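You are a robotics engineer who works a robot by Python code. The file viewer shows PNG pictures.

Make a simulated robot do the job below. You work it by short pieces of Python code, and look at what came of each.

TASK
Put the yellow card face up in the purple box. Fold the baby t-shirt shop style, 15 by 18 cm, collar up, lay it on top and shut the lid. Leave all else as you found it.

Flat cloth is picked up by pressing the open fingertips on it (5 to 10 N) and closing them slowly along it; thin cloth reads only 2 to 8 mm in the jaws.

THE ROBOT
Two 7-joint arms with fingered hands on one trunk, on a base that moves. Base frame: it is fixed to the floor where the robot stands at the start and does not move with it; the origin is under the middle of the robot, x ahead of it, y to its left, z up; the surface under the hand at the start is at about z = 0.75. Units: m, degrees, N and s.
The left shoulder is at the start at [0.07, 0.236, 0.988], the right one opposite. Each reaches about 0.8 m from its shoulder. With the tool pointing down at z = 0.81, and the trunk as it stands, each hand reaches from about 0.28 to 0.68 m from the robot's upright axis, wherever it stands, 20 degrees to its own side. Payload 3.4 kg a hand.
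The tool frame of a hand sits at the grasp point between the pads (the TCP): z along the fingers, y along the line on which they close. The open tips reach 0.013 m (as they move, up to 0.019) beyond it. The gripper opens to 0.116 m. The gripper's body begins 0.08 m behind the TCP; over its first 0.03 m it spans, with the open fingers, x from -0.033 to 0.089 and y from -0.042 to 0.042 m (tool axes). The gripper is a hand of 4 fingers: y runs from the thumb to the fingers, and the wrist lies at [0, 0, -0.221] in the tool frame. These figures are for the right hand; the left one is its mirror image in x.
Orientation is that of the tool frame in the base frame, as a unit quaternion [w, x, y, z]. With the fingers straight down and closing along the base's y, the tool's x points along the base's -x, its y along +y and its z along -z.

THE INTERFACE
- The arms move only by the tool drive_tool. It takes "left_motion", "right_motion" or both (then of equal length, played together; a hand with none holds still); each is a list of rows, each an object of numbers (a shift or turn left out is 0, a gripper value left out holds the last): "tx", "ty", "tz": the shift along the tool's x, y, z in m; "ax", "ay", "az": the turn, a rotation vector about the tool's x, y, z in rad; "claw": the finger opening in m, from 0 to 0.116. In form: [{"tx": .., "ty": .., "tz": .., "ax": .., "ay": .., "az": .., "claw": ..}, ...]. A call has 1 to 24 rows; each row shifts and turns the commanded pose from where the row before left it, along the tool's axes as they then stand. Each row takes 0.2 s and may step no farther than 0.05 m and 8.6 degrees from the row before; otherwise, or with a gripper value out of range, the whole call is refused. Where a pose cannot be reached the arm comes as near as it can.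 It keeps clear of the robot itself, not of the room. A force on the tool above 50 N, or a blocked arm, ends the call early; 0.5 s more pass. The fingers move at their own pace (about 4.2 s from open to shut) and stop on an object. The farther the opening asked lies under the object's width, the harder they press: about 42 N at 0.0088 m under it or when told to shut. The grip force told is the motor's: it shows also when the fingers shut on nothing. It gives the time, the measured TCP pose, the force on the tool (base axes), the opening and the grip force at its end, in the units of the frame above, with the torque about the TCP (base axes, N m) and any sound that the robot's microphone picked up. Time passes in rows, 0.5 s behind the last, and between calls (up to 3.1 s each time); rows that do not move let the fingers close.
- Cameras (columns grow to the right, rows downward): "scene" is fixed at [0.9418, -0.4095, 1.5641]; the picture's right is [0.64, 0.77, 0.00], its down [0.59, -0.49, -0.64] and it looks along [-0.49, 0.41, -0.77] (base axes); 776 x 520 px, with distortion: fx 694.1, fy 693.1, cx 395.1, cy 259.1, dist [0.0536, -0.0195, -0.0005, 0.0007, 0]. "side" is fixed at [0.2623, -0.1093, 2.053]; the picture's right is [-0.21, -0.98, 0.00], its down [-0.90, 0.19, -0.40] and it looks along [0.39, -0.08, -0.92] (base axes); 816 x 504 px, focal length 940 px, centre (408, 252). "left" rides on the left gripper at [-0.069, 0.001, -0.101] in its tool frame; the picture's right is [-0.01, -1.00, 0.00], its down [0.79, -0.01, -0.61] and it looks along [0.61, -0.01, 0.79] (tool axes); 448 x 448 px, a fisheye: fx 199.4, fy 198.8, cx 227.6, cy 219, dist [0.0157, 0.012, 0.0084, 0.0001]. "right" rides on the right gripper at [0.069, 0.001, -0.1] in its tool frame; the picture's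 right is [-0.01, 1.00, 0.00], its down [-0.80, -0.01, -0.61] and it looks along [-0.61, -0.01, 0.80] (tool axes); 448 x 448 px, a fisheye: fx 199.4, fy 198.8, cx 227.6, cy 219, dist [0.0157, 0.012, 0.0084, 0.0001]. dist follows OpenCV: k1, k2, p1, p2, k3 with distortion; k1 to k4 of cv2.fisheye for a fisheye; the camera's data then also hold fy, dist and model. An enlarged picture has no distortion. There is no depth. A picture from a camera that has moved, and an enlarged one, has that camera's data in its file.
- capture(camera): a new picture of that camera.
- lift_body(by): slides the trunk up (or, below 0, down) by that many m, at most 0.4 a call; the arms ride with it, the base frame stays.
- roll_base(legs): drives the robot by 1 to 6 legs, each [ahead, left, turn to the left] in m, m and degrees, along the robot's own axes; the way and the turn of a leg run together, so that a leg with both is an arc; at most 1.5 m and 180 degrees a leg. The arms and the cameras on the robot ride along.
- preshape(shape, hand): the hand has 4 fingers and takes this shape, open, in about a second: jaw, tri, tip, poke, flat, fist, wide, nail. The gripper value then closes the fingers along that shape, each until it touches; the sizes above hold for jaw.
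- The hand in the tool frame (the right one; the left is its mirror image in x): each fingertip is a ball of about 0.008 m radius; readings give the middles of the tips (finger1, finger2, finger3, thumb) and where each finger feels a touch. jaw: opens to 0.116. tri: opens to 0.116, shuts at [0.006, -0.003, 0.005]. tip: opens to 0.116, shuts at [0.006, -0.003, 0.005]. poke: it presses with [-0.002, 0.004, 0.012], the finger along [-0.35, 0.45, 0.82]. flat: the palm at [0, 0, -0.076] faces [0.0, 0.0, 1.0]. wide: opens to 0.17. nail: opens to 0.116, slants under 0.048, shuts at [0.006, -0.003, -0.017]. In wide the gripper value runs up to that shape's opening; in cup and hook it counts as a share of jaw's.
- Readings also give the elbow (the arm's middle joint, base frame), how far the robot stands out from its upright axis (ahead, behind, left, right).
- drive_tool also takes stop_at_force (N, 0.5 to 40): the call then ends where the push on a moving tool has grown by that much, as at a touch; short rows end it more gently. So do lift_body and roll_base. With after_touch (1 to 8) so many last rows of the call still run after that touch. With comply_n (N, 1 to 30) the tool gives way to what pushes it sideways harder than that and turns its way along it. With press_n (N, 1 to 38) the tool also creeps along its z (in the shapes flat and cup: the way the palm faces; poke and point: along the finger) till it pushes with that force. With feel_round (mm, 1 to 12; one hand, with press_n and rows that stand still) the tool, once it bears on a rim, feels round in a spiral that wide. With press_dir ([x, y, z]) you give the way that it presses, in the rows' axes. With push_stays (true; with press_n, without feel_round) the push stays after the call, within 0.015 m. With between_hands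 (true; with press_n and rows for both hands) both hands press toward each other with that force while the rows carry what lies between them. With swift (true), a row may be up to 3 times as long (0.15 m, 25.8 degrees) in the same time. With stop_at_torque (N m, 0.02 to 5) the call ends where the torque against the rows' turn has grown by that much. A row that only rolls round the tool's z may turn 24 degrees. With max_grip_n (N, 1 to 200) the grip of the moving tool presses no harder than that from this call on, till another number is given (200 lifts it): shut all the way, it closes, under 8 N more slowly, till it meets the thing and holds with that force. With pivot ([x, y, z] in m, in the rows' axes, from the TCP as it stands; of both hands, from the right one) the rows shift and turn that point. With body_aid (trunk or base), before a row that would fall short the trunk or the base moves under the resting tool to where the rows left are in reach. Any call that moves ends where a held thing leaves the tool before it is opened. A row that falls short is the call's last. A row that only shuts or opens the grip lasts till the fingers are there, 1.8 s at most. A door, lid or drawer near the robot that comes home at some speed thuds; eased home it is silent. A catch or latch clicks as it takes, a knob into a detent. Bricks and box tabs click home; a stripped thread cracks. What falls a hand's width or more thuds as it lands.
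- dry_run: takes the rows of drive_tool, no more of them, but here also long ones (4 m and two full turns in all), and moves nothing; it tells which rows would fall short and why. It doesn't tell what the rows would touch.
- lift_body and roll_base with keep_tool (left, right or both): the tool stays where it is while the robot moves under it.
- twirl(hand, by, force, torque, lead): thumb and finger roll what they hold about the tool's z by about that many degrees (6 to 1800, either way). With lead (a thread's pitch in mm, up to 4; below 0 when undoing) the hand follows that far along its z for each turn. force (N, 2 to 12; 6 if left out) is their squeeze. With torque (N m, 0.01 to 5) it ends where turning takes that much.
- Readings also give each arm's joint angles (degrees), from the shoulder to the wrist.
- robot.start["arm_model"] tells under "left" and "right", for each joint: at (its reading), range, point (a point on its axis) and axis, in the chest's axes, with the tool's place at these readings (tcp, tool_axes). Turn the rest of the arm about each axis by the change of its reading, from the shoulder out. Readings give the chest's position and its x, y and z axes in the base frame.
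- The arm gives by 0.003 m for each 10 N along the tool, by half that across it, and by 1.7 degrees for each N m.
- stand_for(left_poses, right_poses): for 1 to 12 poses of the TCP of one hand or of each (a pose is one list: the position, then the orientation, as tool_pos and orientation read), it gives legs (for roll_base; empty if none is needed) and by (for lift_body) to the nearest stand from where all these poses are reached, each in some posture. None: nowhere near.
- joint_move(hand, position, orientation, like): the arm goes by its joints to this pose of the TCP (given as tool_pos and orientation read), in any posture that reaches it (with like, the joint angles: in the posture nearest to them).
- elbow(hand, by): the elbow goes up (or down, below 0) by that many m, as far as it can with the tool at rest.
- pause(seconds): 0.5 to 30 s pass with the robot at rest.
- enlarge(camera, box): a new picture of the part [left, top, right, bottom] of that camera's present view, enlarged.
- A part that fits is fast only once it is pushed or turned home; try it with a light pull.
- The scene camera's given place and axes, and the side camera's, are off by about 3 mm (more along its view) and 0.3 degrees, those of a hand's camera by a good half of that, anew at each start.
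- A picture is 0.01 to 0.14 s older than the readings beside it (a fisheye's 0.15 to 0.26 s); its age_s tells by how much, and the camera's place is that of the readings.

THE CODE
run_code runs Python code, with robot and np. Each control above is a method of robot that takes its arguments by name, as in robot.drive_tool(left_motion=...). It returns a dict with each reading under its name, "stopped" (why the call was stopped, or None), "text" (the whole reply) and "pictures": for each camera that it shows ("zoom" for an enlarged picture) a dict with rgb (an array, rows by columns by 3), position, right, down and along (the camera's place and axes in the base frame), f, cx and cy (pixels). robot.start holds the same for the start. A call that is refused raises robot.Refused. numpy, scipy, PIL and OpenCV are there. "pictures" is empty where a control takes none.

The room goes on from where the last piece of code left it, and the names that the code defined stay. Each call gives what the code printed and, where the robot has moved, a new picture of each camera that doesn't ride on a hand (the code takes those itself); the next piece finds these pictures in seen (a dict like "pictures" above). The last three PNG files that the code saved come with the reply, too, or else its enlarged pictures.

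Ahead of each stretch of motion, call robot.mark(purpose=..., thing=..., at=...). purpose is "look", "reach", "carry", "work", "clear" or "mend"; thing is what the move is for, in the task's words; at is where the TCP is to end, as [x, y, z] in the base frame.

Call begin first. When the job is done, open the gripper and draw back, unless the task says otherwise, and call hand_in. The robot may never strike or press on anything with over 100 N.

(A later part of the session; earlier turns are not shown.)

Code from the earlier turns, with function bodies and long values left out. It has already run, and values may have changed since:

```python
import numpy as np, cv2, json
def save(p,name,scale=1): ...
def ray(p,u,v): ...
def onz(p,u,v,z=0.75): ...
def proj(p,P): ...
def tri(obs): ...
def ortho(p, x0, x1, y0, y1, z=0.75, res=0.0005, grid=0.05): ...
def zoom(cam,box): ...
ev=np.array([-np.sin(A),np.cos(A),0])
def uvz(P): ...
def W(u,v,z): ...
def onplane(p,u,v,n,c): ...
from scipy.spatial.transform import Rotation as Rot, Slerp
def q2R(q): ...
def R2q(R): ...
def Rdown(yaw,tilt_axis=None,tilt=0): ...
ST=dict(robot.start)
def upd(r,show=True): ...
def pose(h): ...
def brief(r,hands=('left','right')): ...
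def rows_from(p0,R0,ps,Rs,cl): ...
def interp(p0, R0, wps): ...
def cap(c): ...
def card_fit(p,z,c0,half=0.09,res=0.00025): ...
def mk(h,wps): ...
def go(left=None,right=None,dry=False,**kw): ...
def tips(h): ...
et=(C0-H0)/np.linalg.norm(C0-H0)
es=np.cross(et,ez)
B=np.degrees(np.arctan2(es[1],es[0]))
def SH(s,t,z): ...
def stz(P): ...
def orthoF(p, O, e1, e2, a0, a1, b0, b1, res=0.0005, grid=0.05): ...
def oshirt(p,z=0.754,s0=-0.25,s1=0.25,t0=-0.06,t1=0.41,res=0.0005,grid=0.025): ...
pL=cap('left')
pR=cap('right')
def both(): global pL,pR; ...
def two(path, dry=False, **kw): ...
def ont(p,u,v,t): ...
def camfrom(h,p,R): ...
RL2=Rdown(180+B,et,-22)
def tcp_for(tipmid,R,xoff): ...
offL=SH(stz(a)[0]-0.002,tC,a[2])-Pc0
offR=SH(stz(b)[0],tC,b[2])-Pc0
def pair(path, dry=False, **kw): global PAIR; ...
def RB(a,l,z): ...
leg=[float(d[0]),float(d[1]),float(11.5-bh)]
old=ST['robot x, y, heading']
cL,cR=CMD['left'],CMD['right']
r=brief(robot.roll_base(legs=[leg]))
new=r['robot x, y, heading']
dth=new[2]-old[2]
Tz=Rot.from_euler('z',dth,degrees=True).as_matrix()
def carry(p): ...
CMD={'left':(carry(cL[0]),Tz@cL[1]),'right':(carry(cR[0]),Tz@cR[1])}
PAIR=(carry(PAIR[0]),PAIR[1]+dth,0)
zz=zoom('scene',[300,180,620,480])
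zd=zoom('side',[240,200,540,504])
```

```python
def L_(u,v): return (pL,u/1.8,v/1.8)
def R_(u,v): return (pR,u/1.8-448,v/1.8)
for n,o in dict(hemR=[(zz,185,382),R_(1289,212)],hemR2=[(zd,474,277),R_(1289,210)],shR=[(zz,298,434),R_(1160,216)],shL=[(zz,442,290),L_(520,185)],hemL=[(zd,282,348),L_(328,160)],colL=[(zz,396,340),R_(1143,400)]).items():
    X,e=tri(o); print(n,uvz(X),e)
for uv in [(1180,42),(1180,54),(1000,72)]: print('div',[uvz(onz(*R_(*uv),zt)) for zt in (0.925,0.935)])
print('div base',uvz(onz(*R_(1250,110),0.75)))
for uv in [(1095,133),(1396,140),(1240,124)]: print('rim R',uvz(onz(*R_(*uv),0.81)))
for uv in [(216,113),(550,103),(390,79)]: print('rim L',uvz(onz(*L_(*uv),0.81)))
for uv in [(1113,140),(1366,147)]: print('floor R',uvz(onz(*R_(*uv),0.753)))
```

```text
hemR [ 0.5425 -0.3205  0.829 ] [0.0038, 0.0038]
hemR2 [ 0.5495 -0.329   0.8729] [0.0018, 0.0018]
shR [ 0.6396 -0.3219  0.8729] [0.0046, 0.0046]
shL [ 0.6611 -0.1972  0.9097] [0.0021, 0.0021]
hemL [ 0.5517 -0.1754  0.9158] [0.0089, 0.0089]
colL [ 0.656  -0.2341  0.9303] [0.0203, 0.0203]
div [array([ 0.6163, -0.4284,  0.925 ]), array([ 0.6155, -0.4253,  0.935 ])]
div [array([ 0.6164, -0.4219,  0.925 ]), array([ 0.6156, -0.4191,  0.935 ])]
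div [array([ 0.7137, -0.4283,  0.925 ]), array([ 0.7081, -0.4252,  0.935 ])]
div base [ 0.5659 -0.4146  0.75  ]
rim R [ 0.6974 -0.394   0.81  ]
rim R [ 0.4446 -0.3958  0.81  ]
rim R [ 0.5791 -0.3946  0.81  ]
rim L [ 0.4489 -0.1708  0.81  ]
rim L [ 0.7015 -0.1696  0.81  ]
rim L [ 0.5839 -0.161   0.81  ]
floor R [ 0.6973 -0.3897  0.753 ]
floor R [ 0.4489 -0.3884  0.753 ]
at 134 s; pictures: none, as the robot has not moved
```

```python
Y=PAIR[1]-0.1; VC=-0.271
path=[(W(0.598,VC,0.99),Y,22,5),(W(0.60,VC,0.955),Y,40,5)]
pair(path+[(W(0.68,VC,0.94),Y,40,3),(W(0.6,VC,0.86),Y,30,4),(W(0.52,VC,0.785),Y,15,4)],dry=True)
r=pair(path)
```

```text
every row is in reach
left fingertips at the last pose, as now bent (base frame): [[0.541, -0.104, 0.778], [0.545, -0.139, 0.793], [0.559, -0.136, 0.797], [0.557, -0.099, 0.783]]
right fingertips at the last pose, as now bent (base frame): [[0.565, -0.223, 0.781], [0.557, -0.186, 0.781], [0.573, -0.183, 0.786], [0.582, -0.219, 0.786]]
t 136.3 stopped None | clock: 136.3
  left p [0.6265, -0.1043, 0.9573] uvz [ 0.5931 -0.2271  0.9573] F [1.6, -1.1, -2.6] w 0.0137 g 30.3 q [84.4, 33.1, -89.5, 119.9, -134.4, 65.9, 87.2] elb [0.4128 0.1579 1.118 ]
  right p [0.6472, -0.1864, 0.9554] uvz [ 0.597  -0.3117  0.9554] F [-0.1, 0.4, -1.1] w 0.0137 g 29.8 q [110.4, 40.4, -112.9, 126.6, -124.7, 72.4, 94.7] elb [ 0.3838 -0.5965  1.209 ]
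   left joints allow a turn about the tool's z of: [330.0, -130.0]
   right joints allow a turn about the tool's z of: [120.0, -280.0]
at 136 s; pictures: scene, side
```

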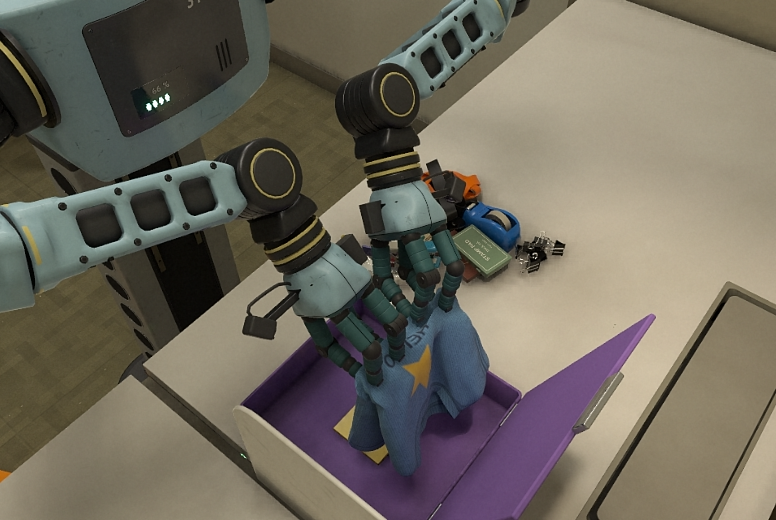

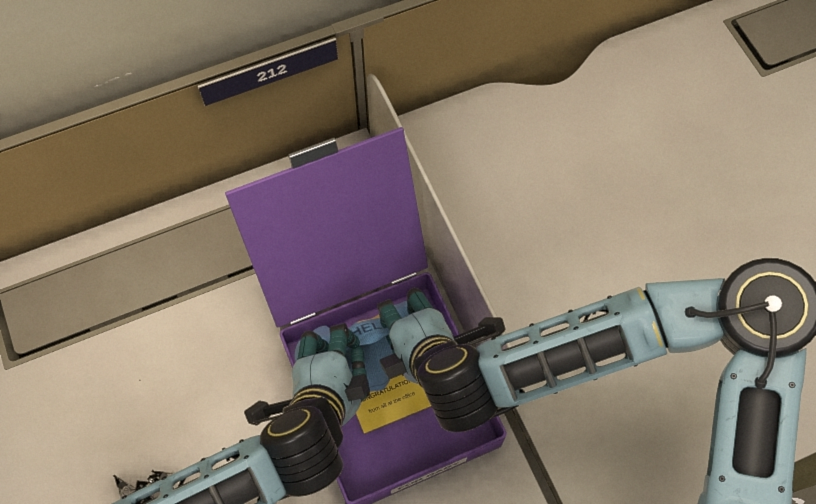

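```python
both()
zz=zoom('scene',[270,220,590,520]); save(zz,'z.png')
zd=zoom('side',[240,200,540,504]); save(zd,'z2.png')
```

```text
at 137 s; pictures: lr.png, z.png, z2.png
```

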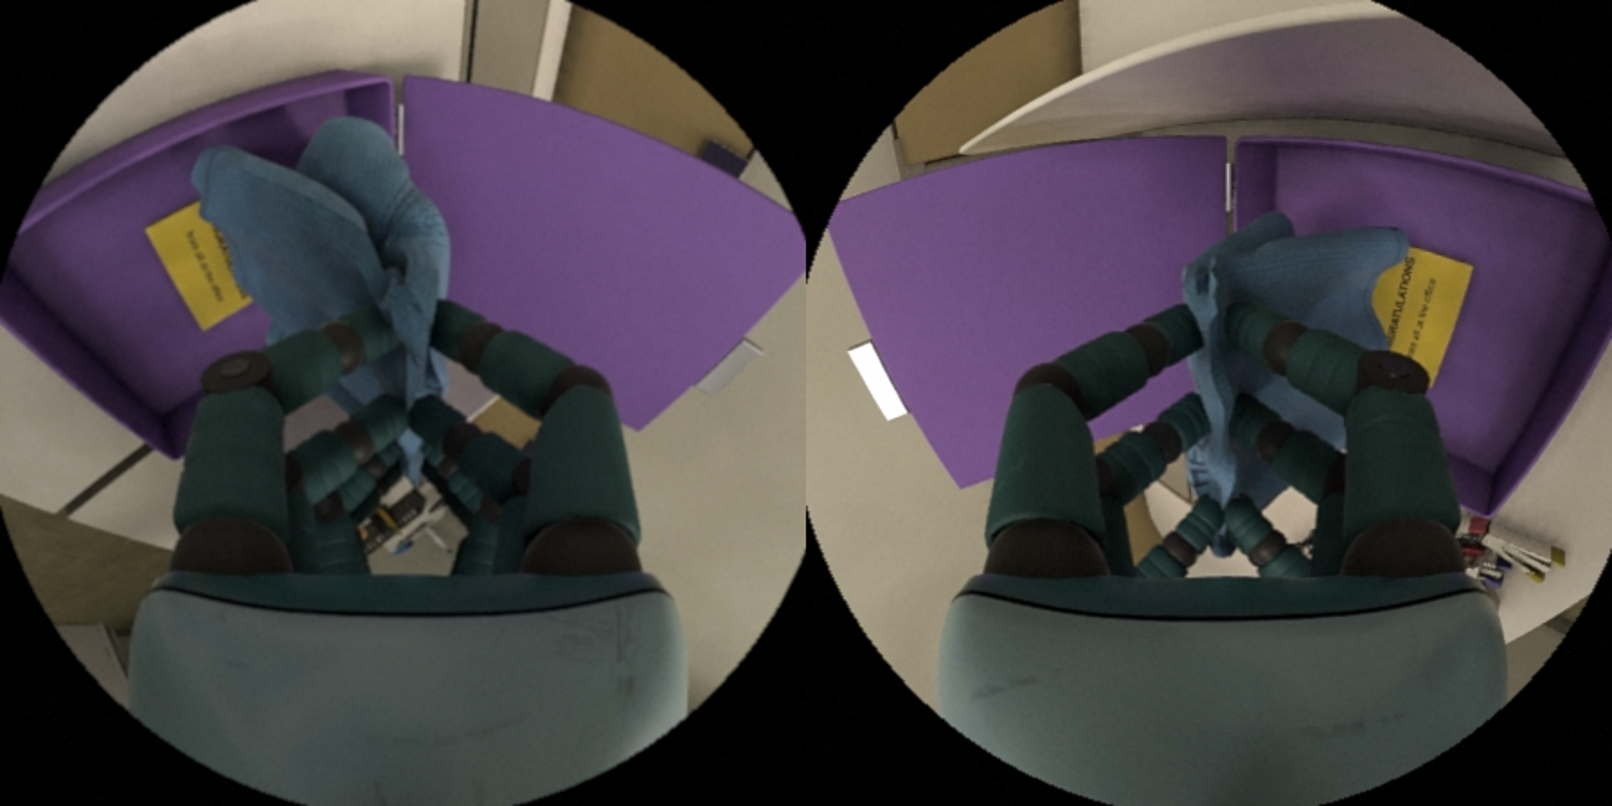

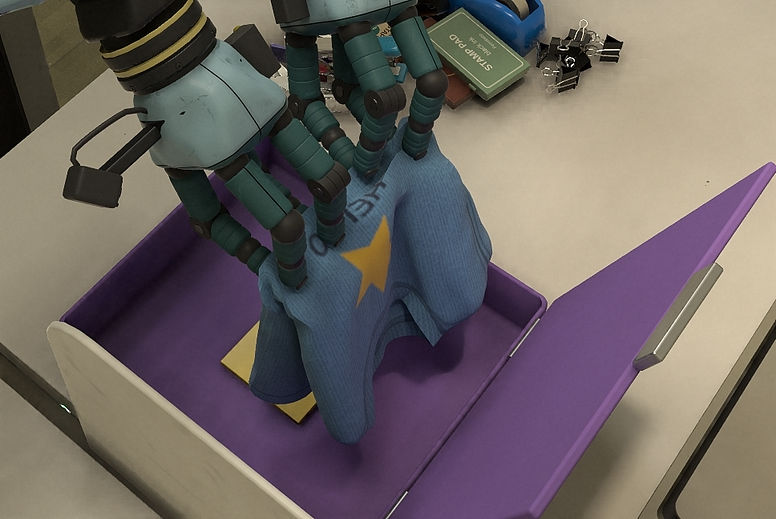

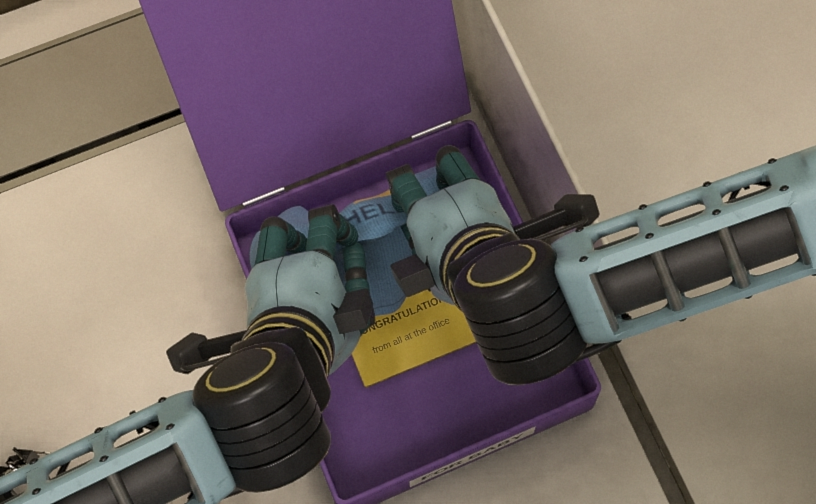

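```python
def onv(p,u,v,vv): return uvz(onplane(p,u,v,ev,vv))
for n,o in dict(hemR=[(zz,262,400),R_(1405,235)],shR=[(zz,352,443),R_(1280,213)],shL=[(zz,490,258),L_(385,130)]).items():
    X,e=tri(o); print(n,uvz(X),e)
print('colL',onv(zz,435,346,-0.24),onv(zz,435,346,-0.23))
print('shL',onv(zz,484,295,-0.21),onv(zz,484,295,-0.20))
for n,uv in dict(hemR=(1405,235),hemMid=(1372,300),shR=(1280,213)).items(): print(n,[uvz(onz(*R_(*uv),zt)) for zt in (0.785,0.80)])
for n,uv in dict(hemL=(200,160),hemL2=(203,210),hemMid=(268,320),shL=(345,118),shL2=(300,160)).items(): print(n,[uvz(onz(*L_(*uv),zt)) for zt in (0.80,0.82)])
save(np.hstack([zoom('left',[90,50,270,230])['rgb'],zoom('right',[180,90,360,270])['rgb']]),'z2.png',1.6)
```

```text
hemR [ 0.5816 -0.3388  0.7753] [0.0015, 0.0015]
shR [ 0.659  -0.3405  0.8162] [0.0038, 0.0038]
shL [ 0.6625 -0.1878  0.8534] [0.0008, 0.0008]
colL [ 0.6575 -0.24    0.7987] [ 0.6522 -0.23    0.7768]
shL [ 0.6726 -0.21    0.8448] [ 0.6681 -0.2     0.8258]
hemR [array([ 0.5793, -0.3417,  0.785 ]), array([ 0.5765, -0.3441,  0.8   ])]
hemMid [array([ 0.5936, -0.2897,  0.785 ]), array([ 0.5899, -0.2952,  0.8   ])]
shR [array([ 0.6757, -0.3391,  0.785 ]), array([ 0.667 , -0.3416,  0.8   ])]
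hemL [array([ 0.5797, -0.1874,  0.8   ]), array([ 0.5768, -0.1816,  0.82  ])]
hemL2 [array([ 0.5713, -0.216 ,  0.8   ]), array([ 0.5692, -0.2074,  0.82  ])]
hemMid [array([ 0.5826, -0.3215,  0.8   ]), array([ 0.5794, -0.3028,  0.82  ])]
shL [array([ 0.6718, -0.1926,  0.8   ]), array([ 0.66  , -0.1862,  0.82  ])]
shL2 [array([ 0.637 , -0.2111,  0.8   ]), array([ 0.6286, -0.203 ,  0.82  ])]
at 137 s; pictures: z2.png
```

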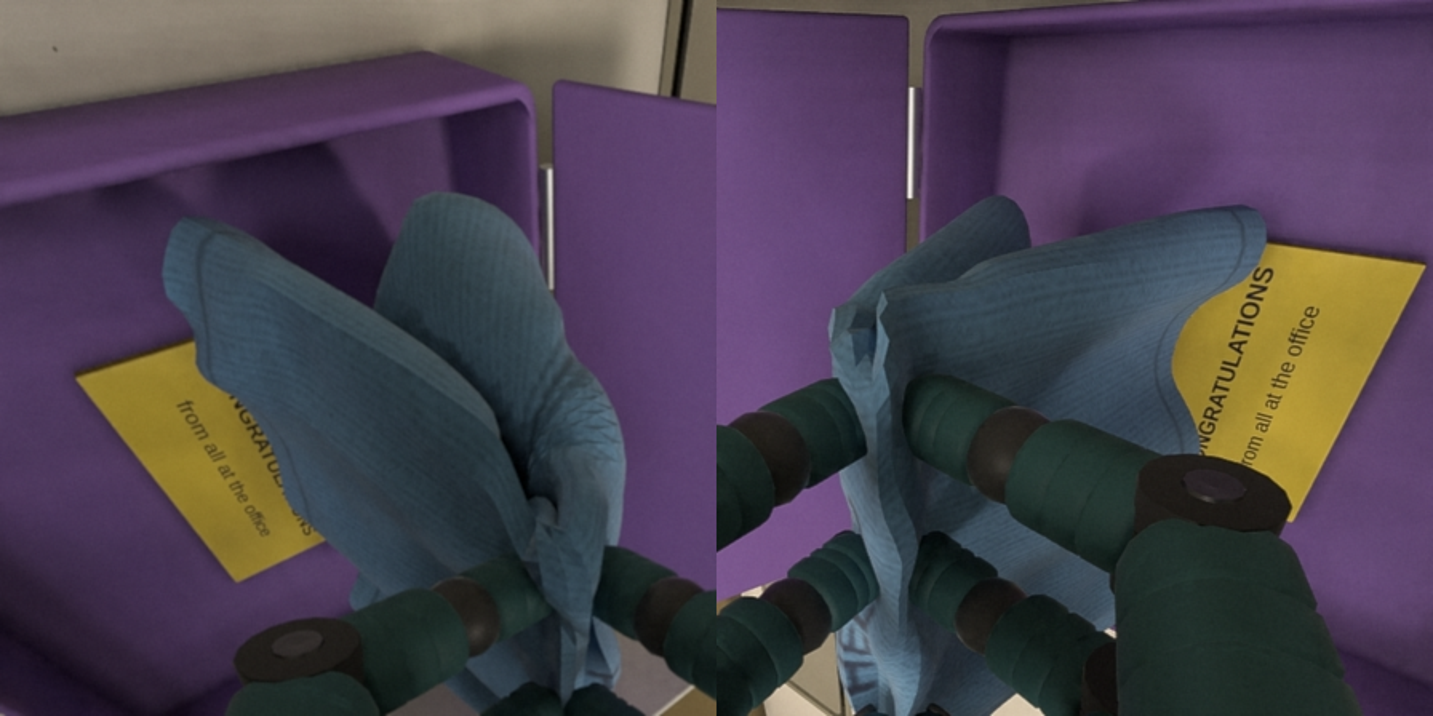

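```python
r=pair([(W(0.612,VC-0.001,0.931),Y,42,3),(W(0.682,VC-0.001,0.927),Y,44,6)])
```

```text
t 139.5 stopped None | clock: 139.5
  left p [0.7067, -0.0894, 0.9296] uvz [ 0.6747 -0.2285  0.9296] F [1.2, -1.4, -2.6] w 0.0137 g 29.9 q [82.3, 28.7, -92.4, 102.6, -137.7, 54.1, 80.1] elb [0.4202 0.139  1.1059]
  right p [0.7276, -0.1707, 0.9273] uvz [ 0.679  -0.3123  0.9273] F [-1.3, 0.6, -1.1] w 0.0137 g 29.9 q [104.5, 34.8, -115.5, 109.8, -131.6, 62.9, 91.1] elb [ 0.4035 -0.575   1.19  ]
   left joints allow a turn about the tool's z of: [310.0, -130.0]
   right joints allow a turn about the tool's z of: [120.0, -280.0]
at 139 s; pictures: scene, side
```

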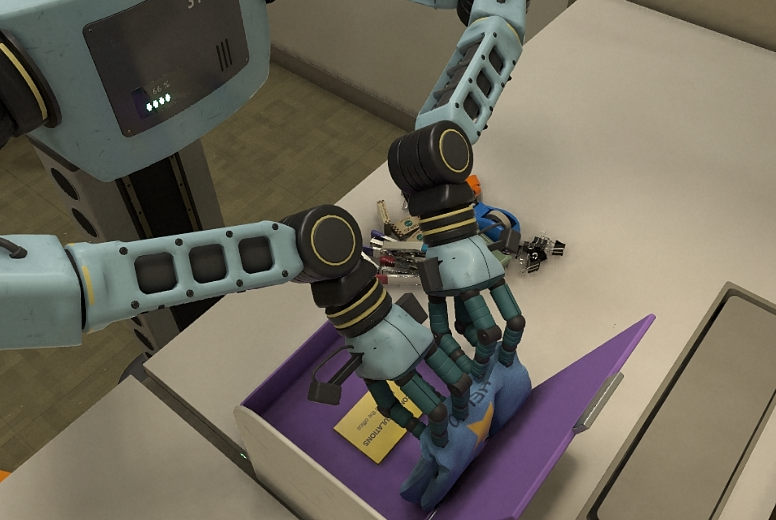

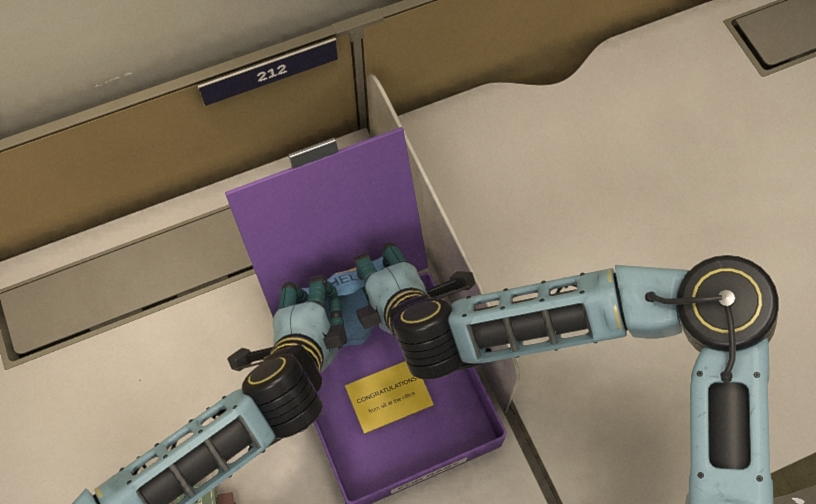

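```python
both()
zz=zoom('scene',[320,280,580,520]); save(zz,'z.png')
save(np.hstack([zoom('left',[70,40,270,240])['rgb'],zoom('right',[190,80,390,280])['rgb']]),'z2.png',1.6)
```

```text
at 141 s; pictures: lr.png, z.png, z2.png
```

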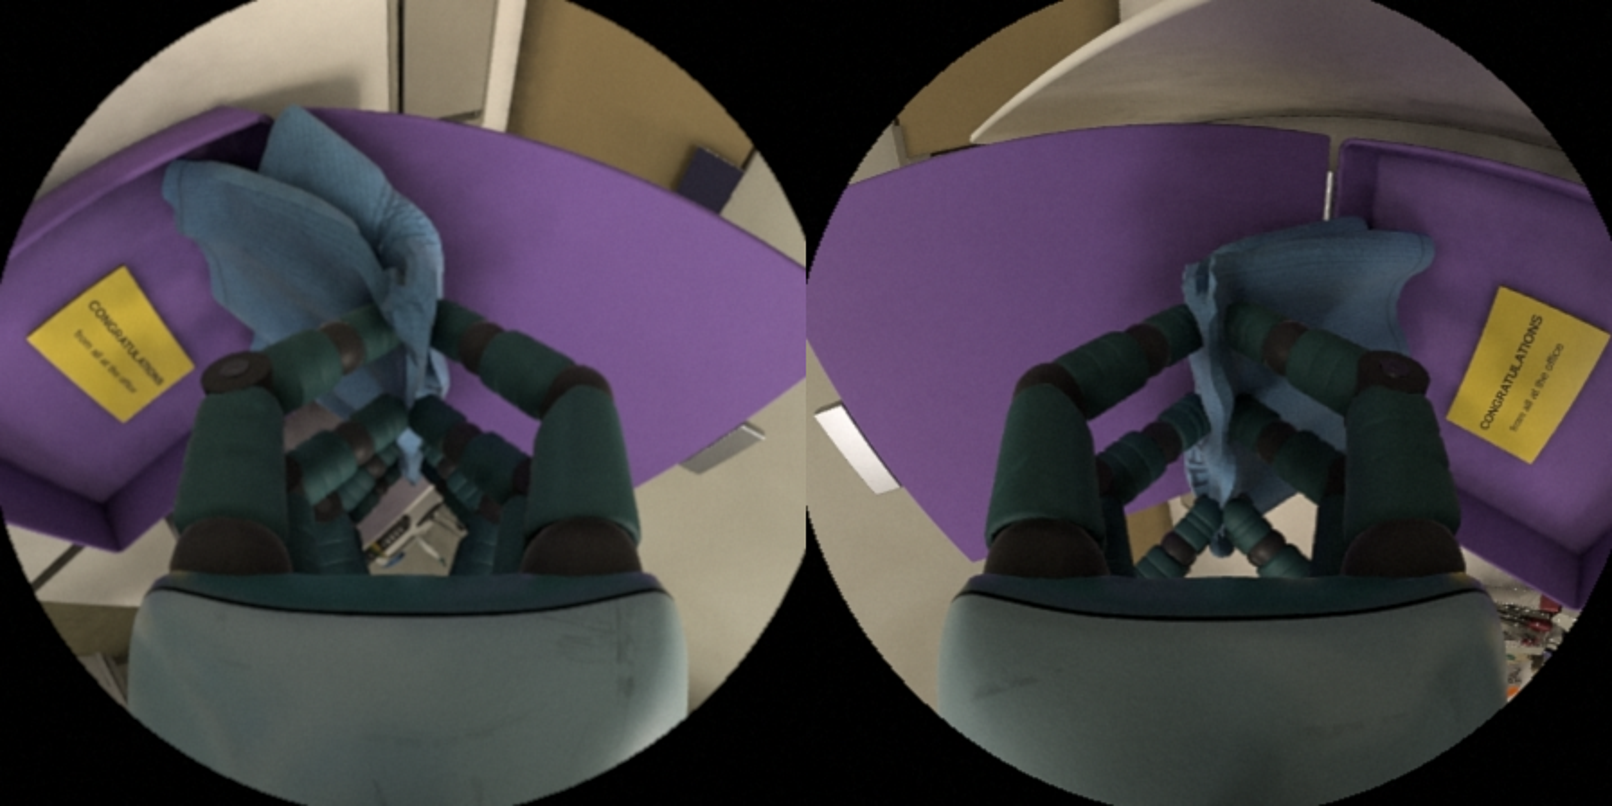

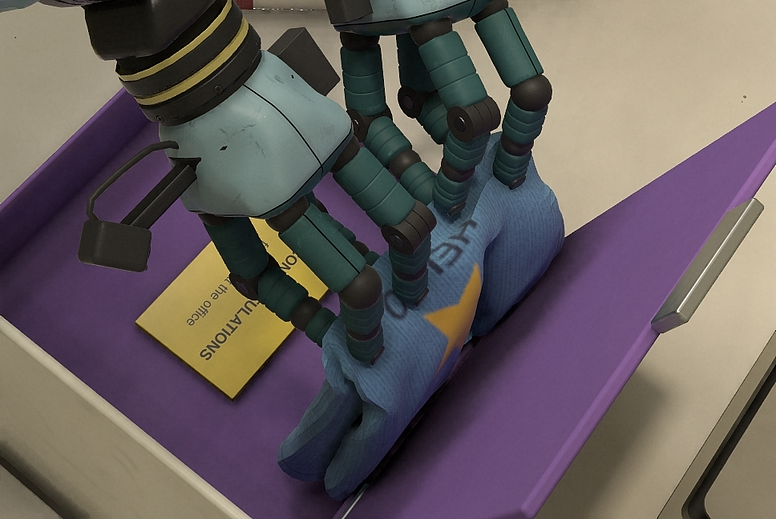

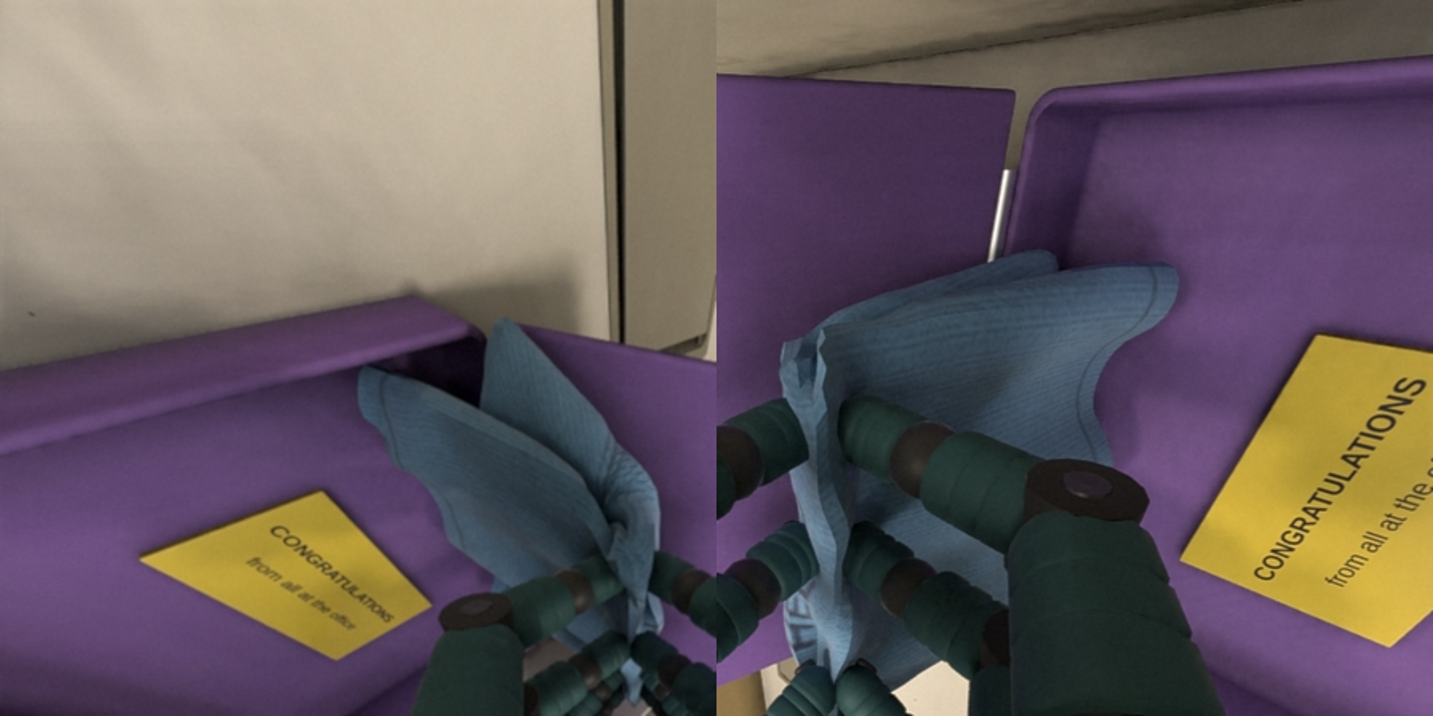

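```python
zd=zoom('side',[280,260,440,380]); save(zd,'z.png')
X,e=tri([(zz,282,462),R_(1432,243)]); print(uvz(X),e)
X,e=tri([(zz,335,497),R_(1362,220)]); print(uvz(X),e)
X,e=tri([(zz,563,232),L_(294,106)]); print(uvz(X),e)
for n,uv in dict(hemL=(165,168),hemL2=(181,230),hemMid=(215,295),shL=(294,106)).items(): print(n,[uvz(onz(*L_(*uv),zt)) for zt in (0.765,0.78,0.81)])
```

```text
[ 0.6525 -0.3427  0.765 ] [0.0007, 0.0007]
[ 0.6912 -0.3491  0.7917] [0.0014, 0.0014]
[ 0.7071 -0.164   0.8259] [0.0015, 0.0015]
hemL [array([ 0.6542, -0.1856,  0.765 ]), array([ 0.6523, -0.1815,  0.78  ]), array([ 0.6486, -0.1732,  0.81  ])]
hemL2 [array([ 0.6481, -0.2241,  0.765 ]), array([ 0.6466, -0.2172,  0.78  ]), array([ 0.6438, -0.2036,  0.81  ])]
hemMid [array([ 0.6488, -0.2797,  0.765 ]), array([ 0.6473, -0.269 ,  0.78  ]), array([ 0.6443, -0.2475,  0.81  ])]
shL [array([ 0.7371, -0.18  ,  0.765 ]), array([ 0.7294, -0.1763,  0.78  ]), array([ 0.714 , -0.1688,  0.81  ])]
at 141 s; pictures: z.png
```

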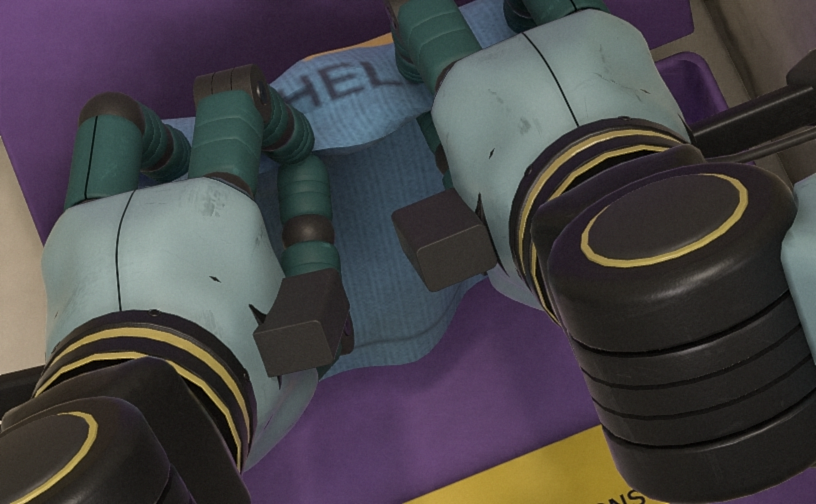

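```python
VC=-0.274
robot.mark(purpose='carry',thing='baby t-shirt',at=[float(x) for x in W(0.512,-0.314,0.78)])
r=pair([(W(0.696,VC,0.914),Y,44,3),(W(0.678,VC,0.905),Y,42,2),(W(0.642,VC,0.890),Y,38,4),(W(0.602,VC,0.864),Y,32,4),(W(0.562,VC,0.833),Y,25,5)])
```

```text
t 144.8 stopped None | clock: 144.8
  left p [0.5903, -0.114, 0.8367] uvz [ 0.5557 -0.2294  0.8367] F [0.5, -1.4, -2.0] w 0.0133 g 30.2 q [74.7, 31.0, -96.3, 113.2, -132.3, 58.8, 87.4] elb [0.4078 0.1487 1.073 ]
  right p [0.6094, -0.1971, 0.8338] uvz [ 0.5579 -0.3146  0.8338] F [0.4, 1.7, -0.2] w 0.0137 g 30.4 q [98.4, 37.5, -118.9, 120.8, -124.1, 65.4, 94.1] elb [ 0.4001 -0.5865  1.161 ]
   left joints allow a turn about the tool's z of: [320.0, -130.0]
   right joints allow a turn about the tool's z of: [120.0, -280.0]
at 145 s; pictures: scene, side
```

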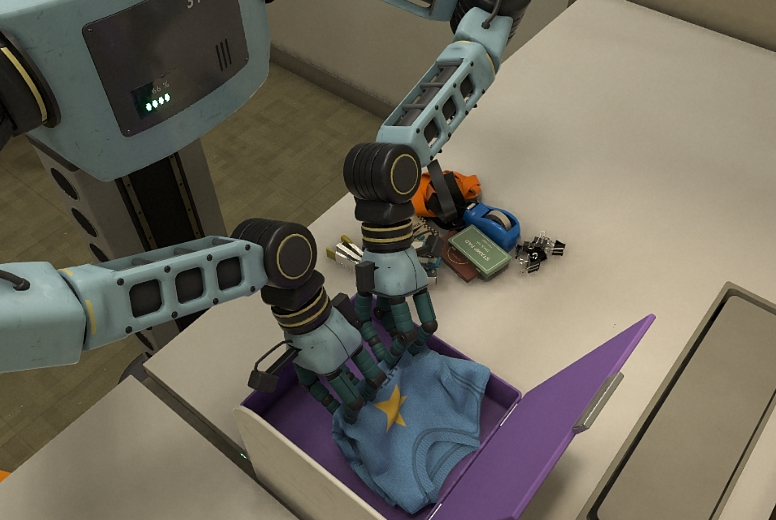

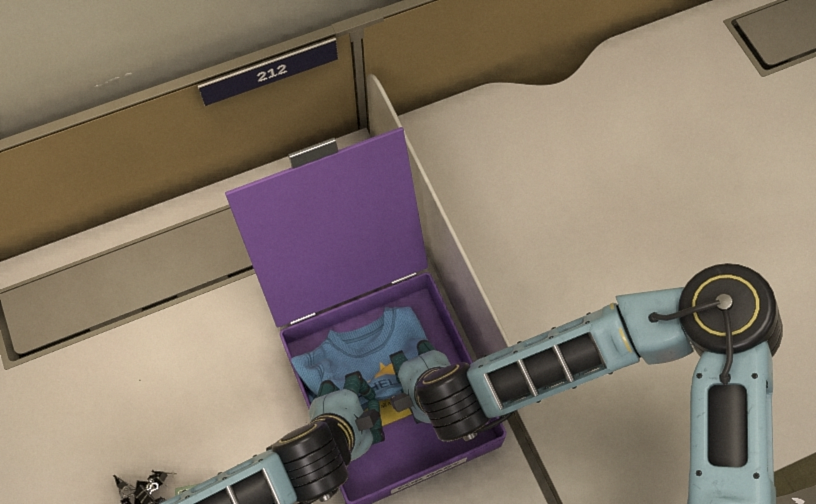

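```python
both()
zz=zoom('scene',[290,310,550,520]); save(zz,'z.png')
zd=zoom('side',[260,250,520,480]); save(zd,'z2.png')
```

```text
at 145 s; pictures: lr.png, z.png, z2.png
```

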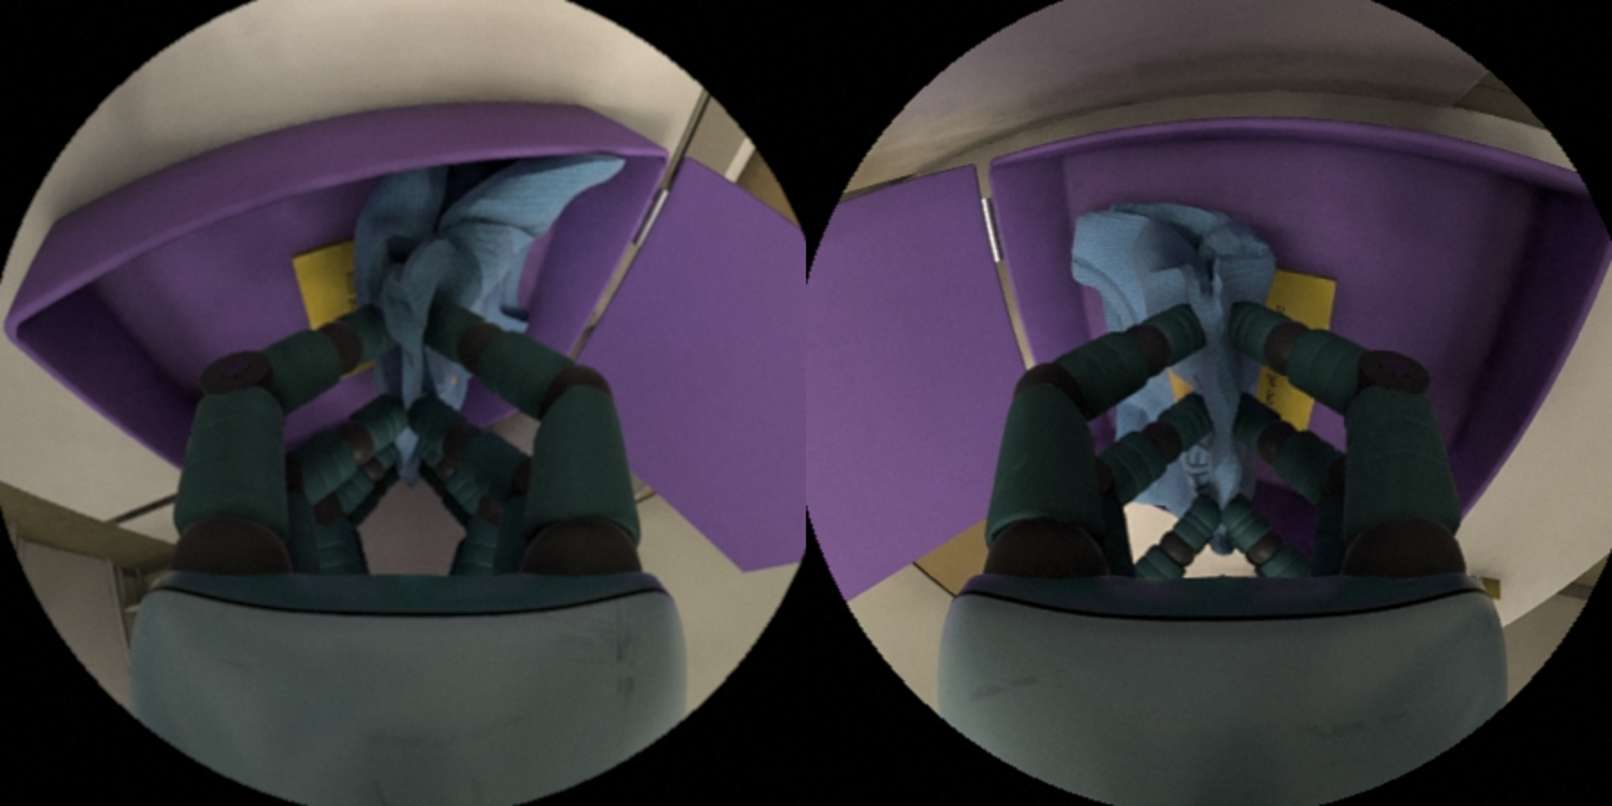

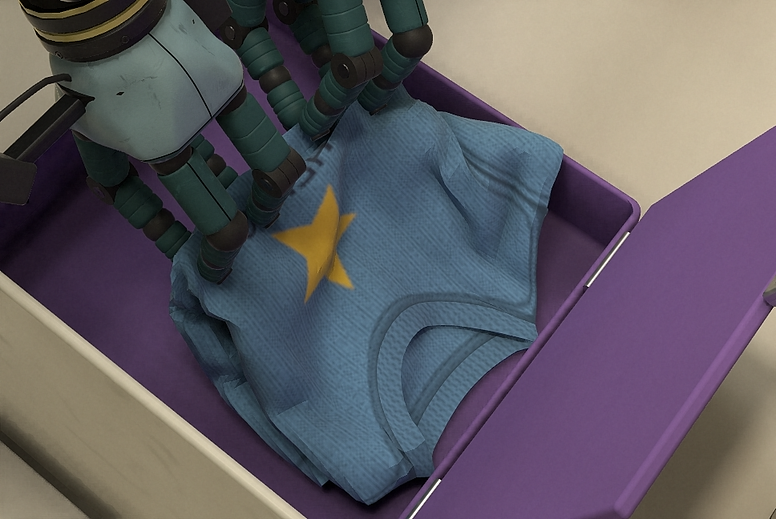

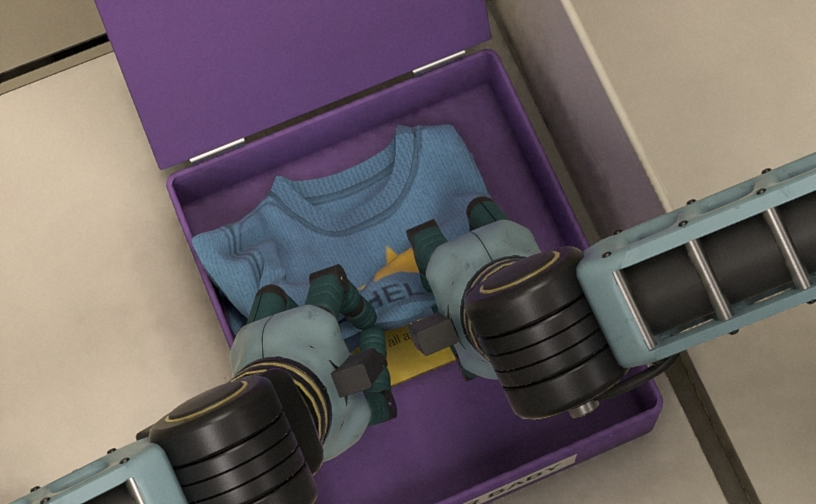

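```python
for n,uv in dict(colL=(278,177),colR=(397,126),shR=(455,127)).items(): print(n,uvz(onz(zd,*uv,0.765)))
ROLL=0
def pair(path,dry=False,**kw):
    # path: (centre,yaw,tilt,roll,n[,claw])
    global PAIR,ROLL
    L=[];R_=[]; c0,y0,t0=PAIR; r0=ROLL
    pinchL=offL+RL2@np.array([-0.019,0,0.002])
    for w in path:
        c1,y1,t1,r1,n=w[:5]; cl=w[5] if len(w)>5 else None
        for k in range(1,n+1):
            f=k/n; c=c0+(np.array(c1)-c0)*f; y=y0+(y1-y0)*f; t=t0+(t1-t0)*f; ro=r0+(r1-r0)*f
            T=Rot.from_euler('z',y,degrees=True).as_matrix()@Rot.from_rotvec(es*np.radians(t)).as_matrix()
            Rl=Rdown(180+B,et,-22-ro); Rr=Rdown(180+B,et,-ro)
            L.append((c+T@(pinchL-Rl@np.array([-0.019,0,0.002])),T@Rl,cl,1)); R_.append((c+T@offR,T@Rr,cl,1))
        c0,y0,t0,r0=np.array(c1),y1,t1,r1
    r=go(left=L,right=R_,dry=dry,**kw)
    if not dry: PAIR=(c0,y0,t0); ROLL=r0
    return r
VC=-0.297
up=[(W(0.60,-0.275,0.885),Y,32,4,4),(W(0.635,-0.285,0.926),Y,40,8,4),(W(0.655,VC,0.928),Y,43,10,3),(W(0.685,VC,0.922),Y,44,10,3)]
dn=[(W(0.688,VC,0.912),Y,44,10,2),(W(0.672,VC,0.904),Y,42,10,2),(W(0.638,VC,0.888),Y,38,10,3),(W(0.60,VC,0.862),Y,32,10,4),(W(0.56,VC,0.83),Y,25,10,4),(W(0.532,VC,0.80),Y,17,10,4),(W(0.514,VC,0.783),Y,10,10,3)]
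pair(up+[(W(0.60,VC,0.862),Y,32,10,4),(W(0.514,VC,0.783),Y,10,10,5)],dry=True)
```

```text
colL [ 0.686  -0.2339  0.765 ]
colR [ 0.6876 -0.3197  0.765 ]
shR [ 0.6716 -0.3548  0.765 ]
every row is in reach
left fingertips at the last pose, as now bent (base frame): [[0.54, -0.13, 0.777], [0.544, -0.162, 0.797], [0.557, -0.159, 0.8], [0.557, -0.126, 0.779]]
right fingertips at the last pose, as now bent (base frame): [[0.564, -0.25, 0.783], [0.557, -0.213, 0.776], [0.573, -0.21, 0.779], [0.581, -0.246, 0.786]]
at 145 s; pictures: scene, side
```

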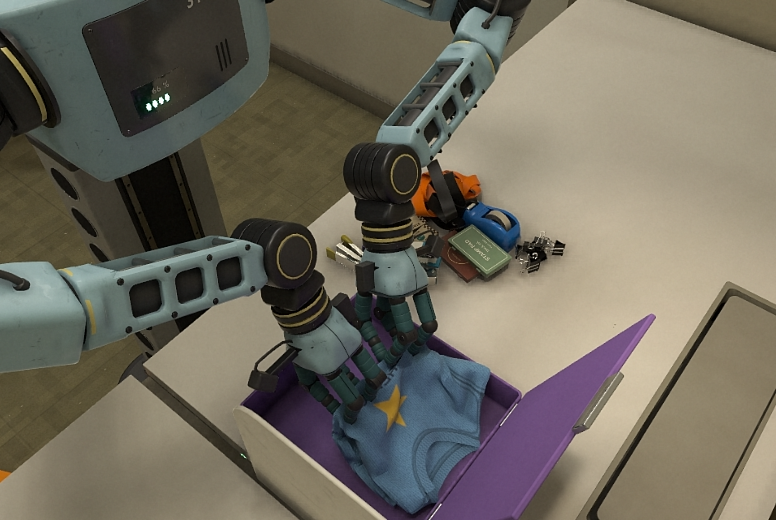

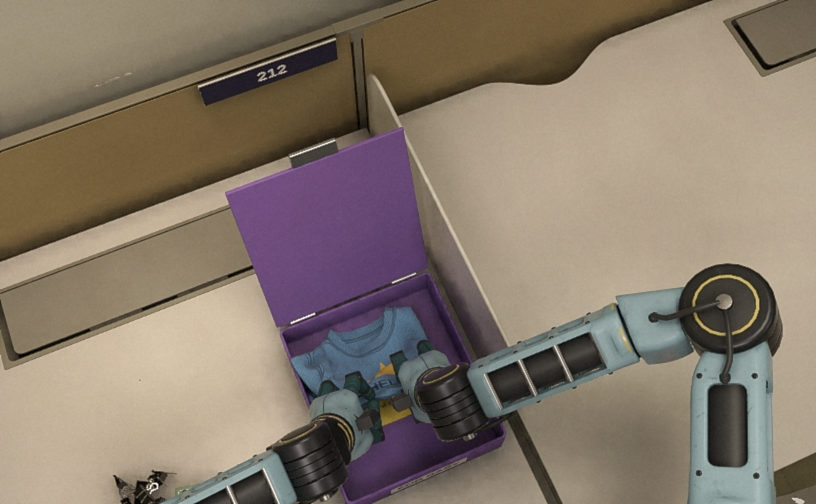

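```python
robot.mark(purpose='mend',thing='baby t-shirt',at=[float(x) for x in W(0.685,-0.337,0.922)])
r=pair(up)
```

```text
t 148.2 stopped None | clock: 148.2
  left p [0.7123, -0.1118, 0.9265] uvz [ 0.6757 -0.2516  0.9265] F [0.9, -2.0, -3.7] w 0.0133 g 30.6 q [79.9, 29.5, -91.9, 99.9, -135.6, 41.9, 75.3] elb [0.4166 0.1418 1.095 ]
  right p [0.7355, -0.1945, 0.9216] uvz [ 0.682  -0.3372  0.9216] F [-1.8, 1.0, -0.9] w 0.0137 g 29.8 q [105.3, 30.6, -117.8, 106.9, -130.4, 71.4, 93.2] elb [ 0.4112 -0.5572  1.193 ]
   left joints allow a turn about the tool's z of: [320.0, -150.0]
   right joints allow a turn about the tool's z of: [110.0, -280.0]
at 148 s; pictures: scene, side
```

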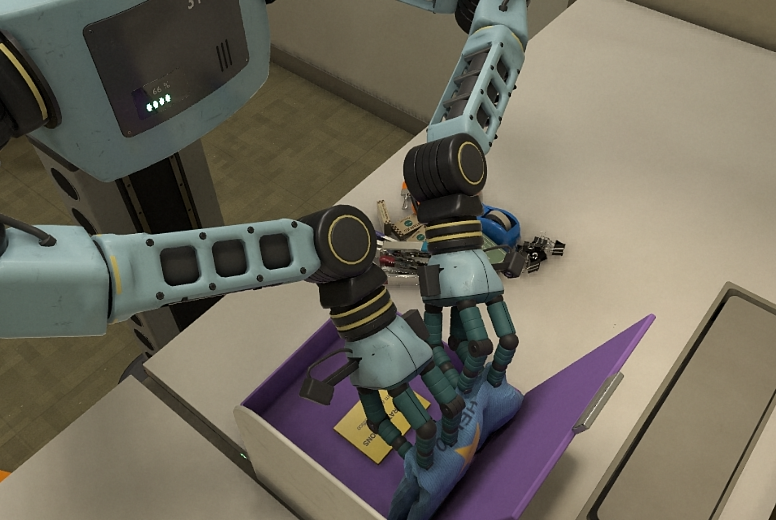

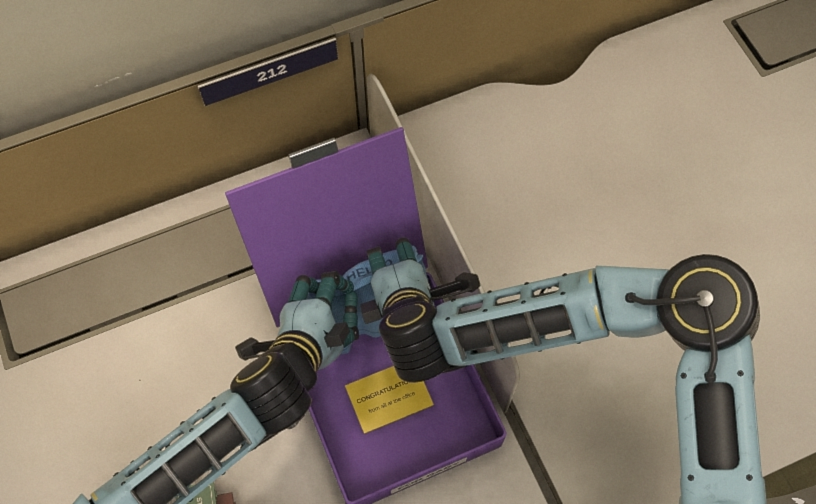

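```python
both()
zz=zoom('scene',[300,290,560,520]); save(zz,'z.png')
```

```text
at 149 s; pictures: lr.png, z.png
```

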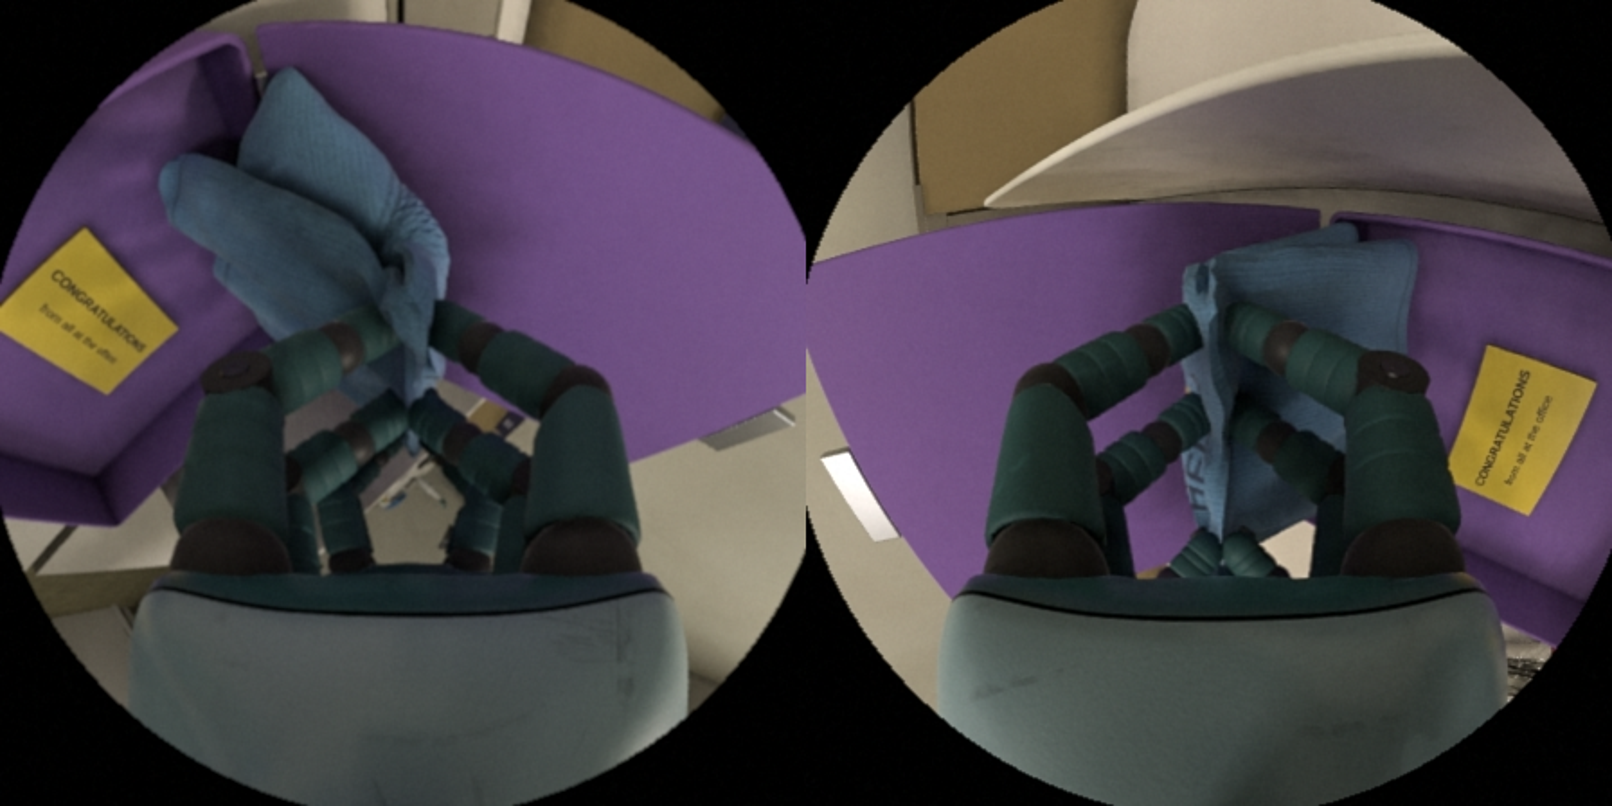

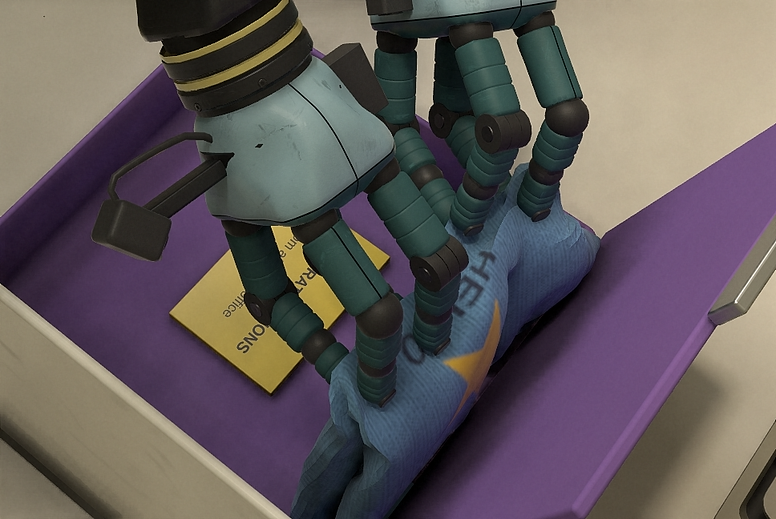

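```python
pp,RR=pose('right'); print('cam',uvz(pR['position']),'outer',uvz(pp+RR@np.array([0.089,0,-0.08])))
robot.mark(purpose='carry',thing='baby t-shirt',at=[float(x) for x in W(0.514,-0.336,0.783)])
VC=-0.296
dn=[(W(0.690,VC,0.912),Y,44,10,2),(W(0.672,VC,0.904),Y,42,10,2),(W(0.638,VC,0.888),Y,38,10,3),(W(0.60,VC,0.862),Y,32,10,4),(W(0.56,VC,0.83),Y,25,10,4),(W(0.532,VC,0.803),Y,16,10,4)]
r=pair(dn)
```

```text
cam [ 0.605  -0.3874  1.002 ] outer [ 0.6169 -0.411   0.9898]
t 152.9 stopped None | clock: 152.9
  left p [0.5648, -0.1398, 0.8089] uvz [ 0.5256 -0.2496  0.8089] F [0.1, -2.3, -2.3] w 0.013 g 30.5 q [69.6, 33.0, -96.5, 111.0, -125.0, 46.2, 82.1] elb [0.3975 0.1579 1.053 ]
  right p [0.5846, -0.2248, 0.8039] uvz [ 0.528  -0.3368  0.8039] F [0.2, 1.5, 0.0] w 0.0137 g 29.7 q [96.2, 32.5, -120.3, 117.1, -115.8, 73.1, 92.8] elb [ 0.4125 -0.5656  1.153 ]
   left joints allow a turn about the tool's z of: [330.0, -140.0]
   right joints allow a turn about the tool's z of: [120.0, -270.0]
at 153 s; pictures: scene, side
```

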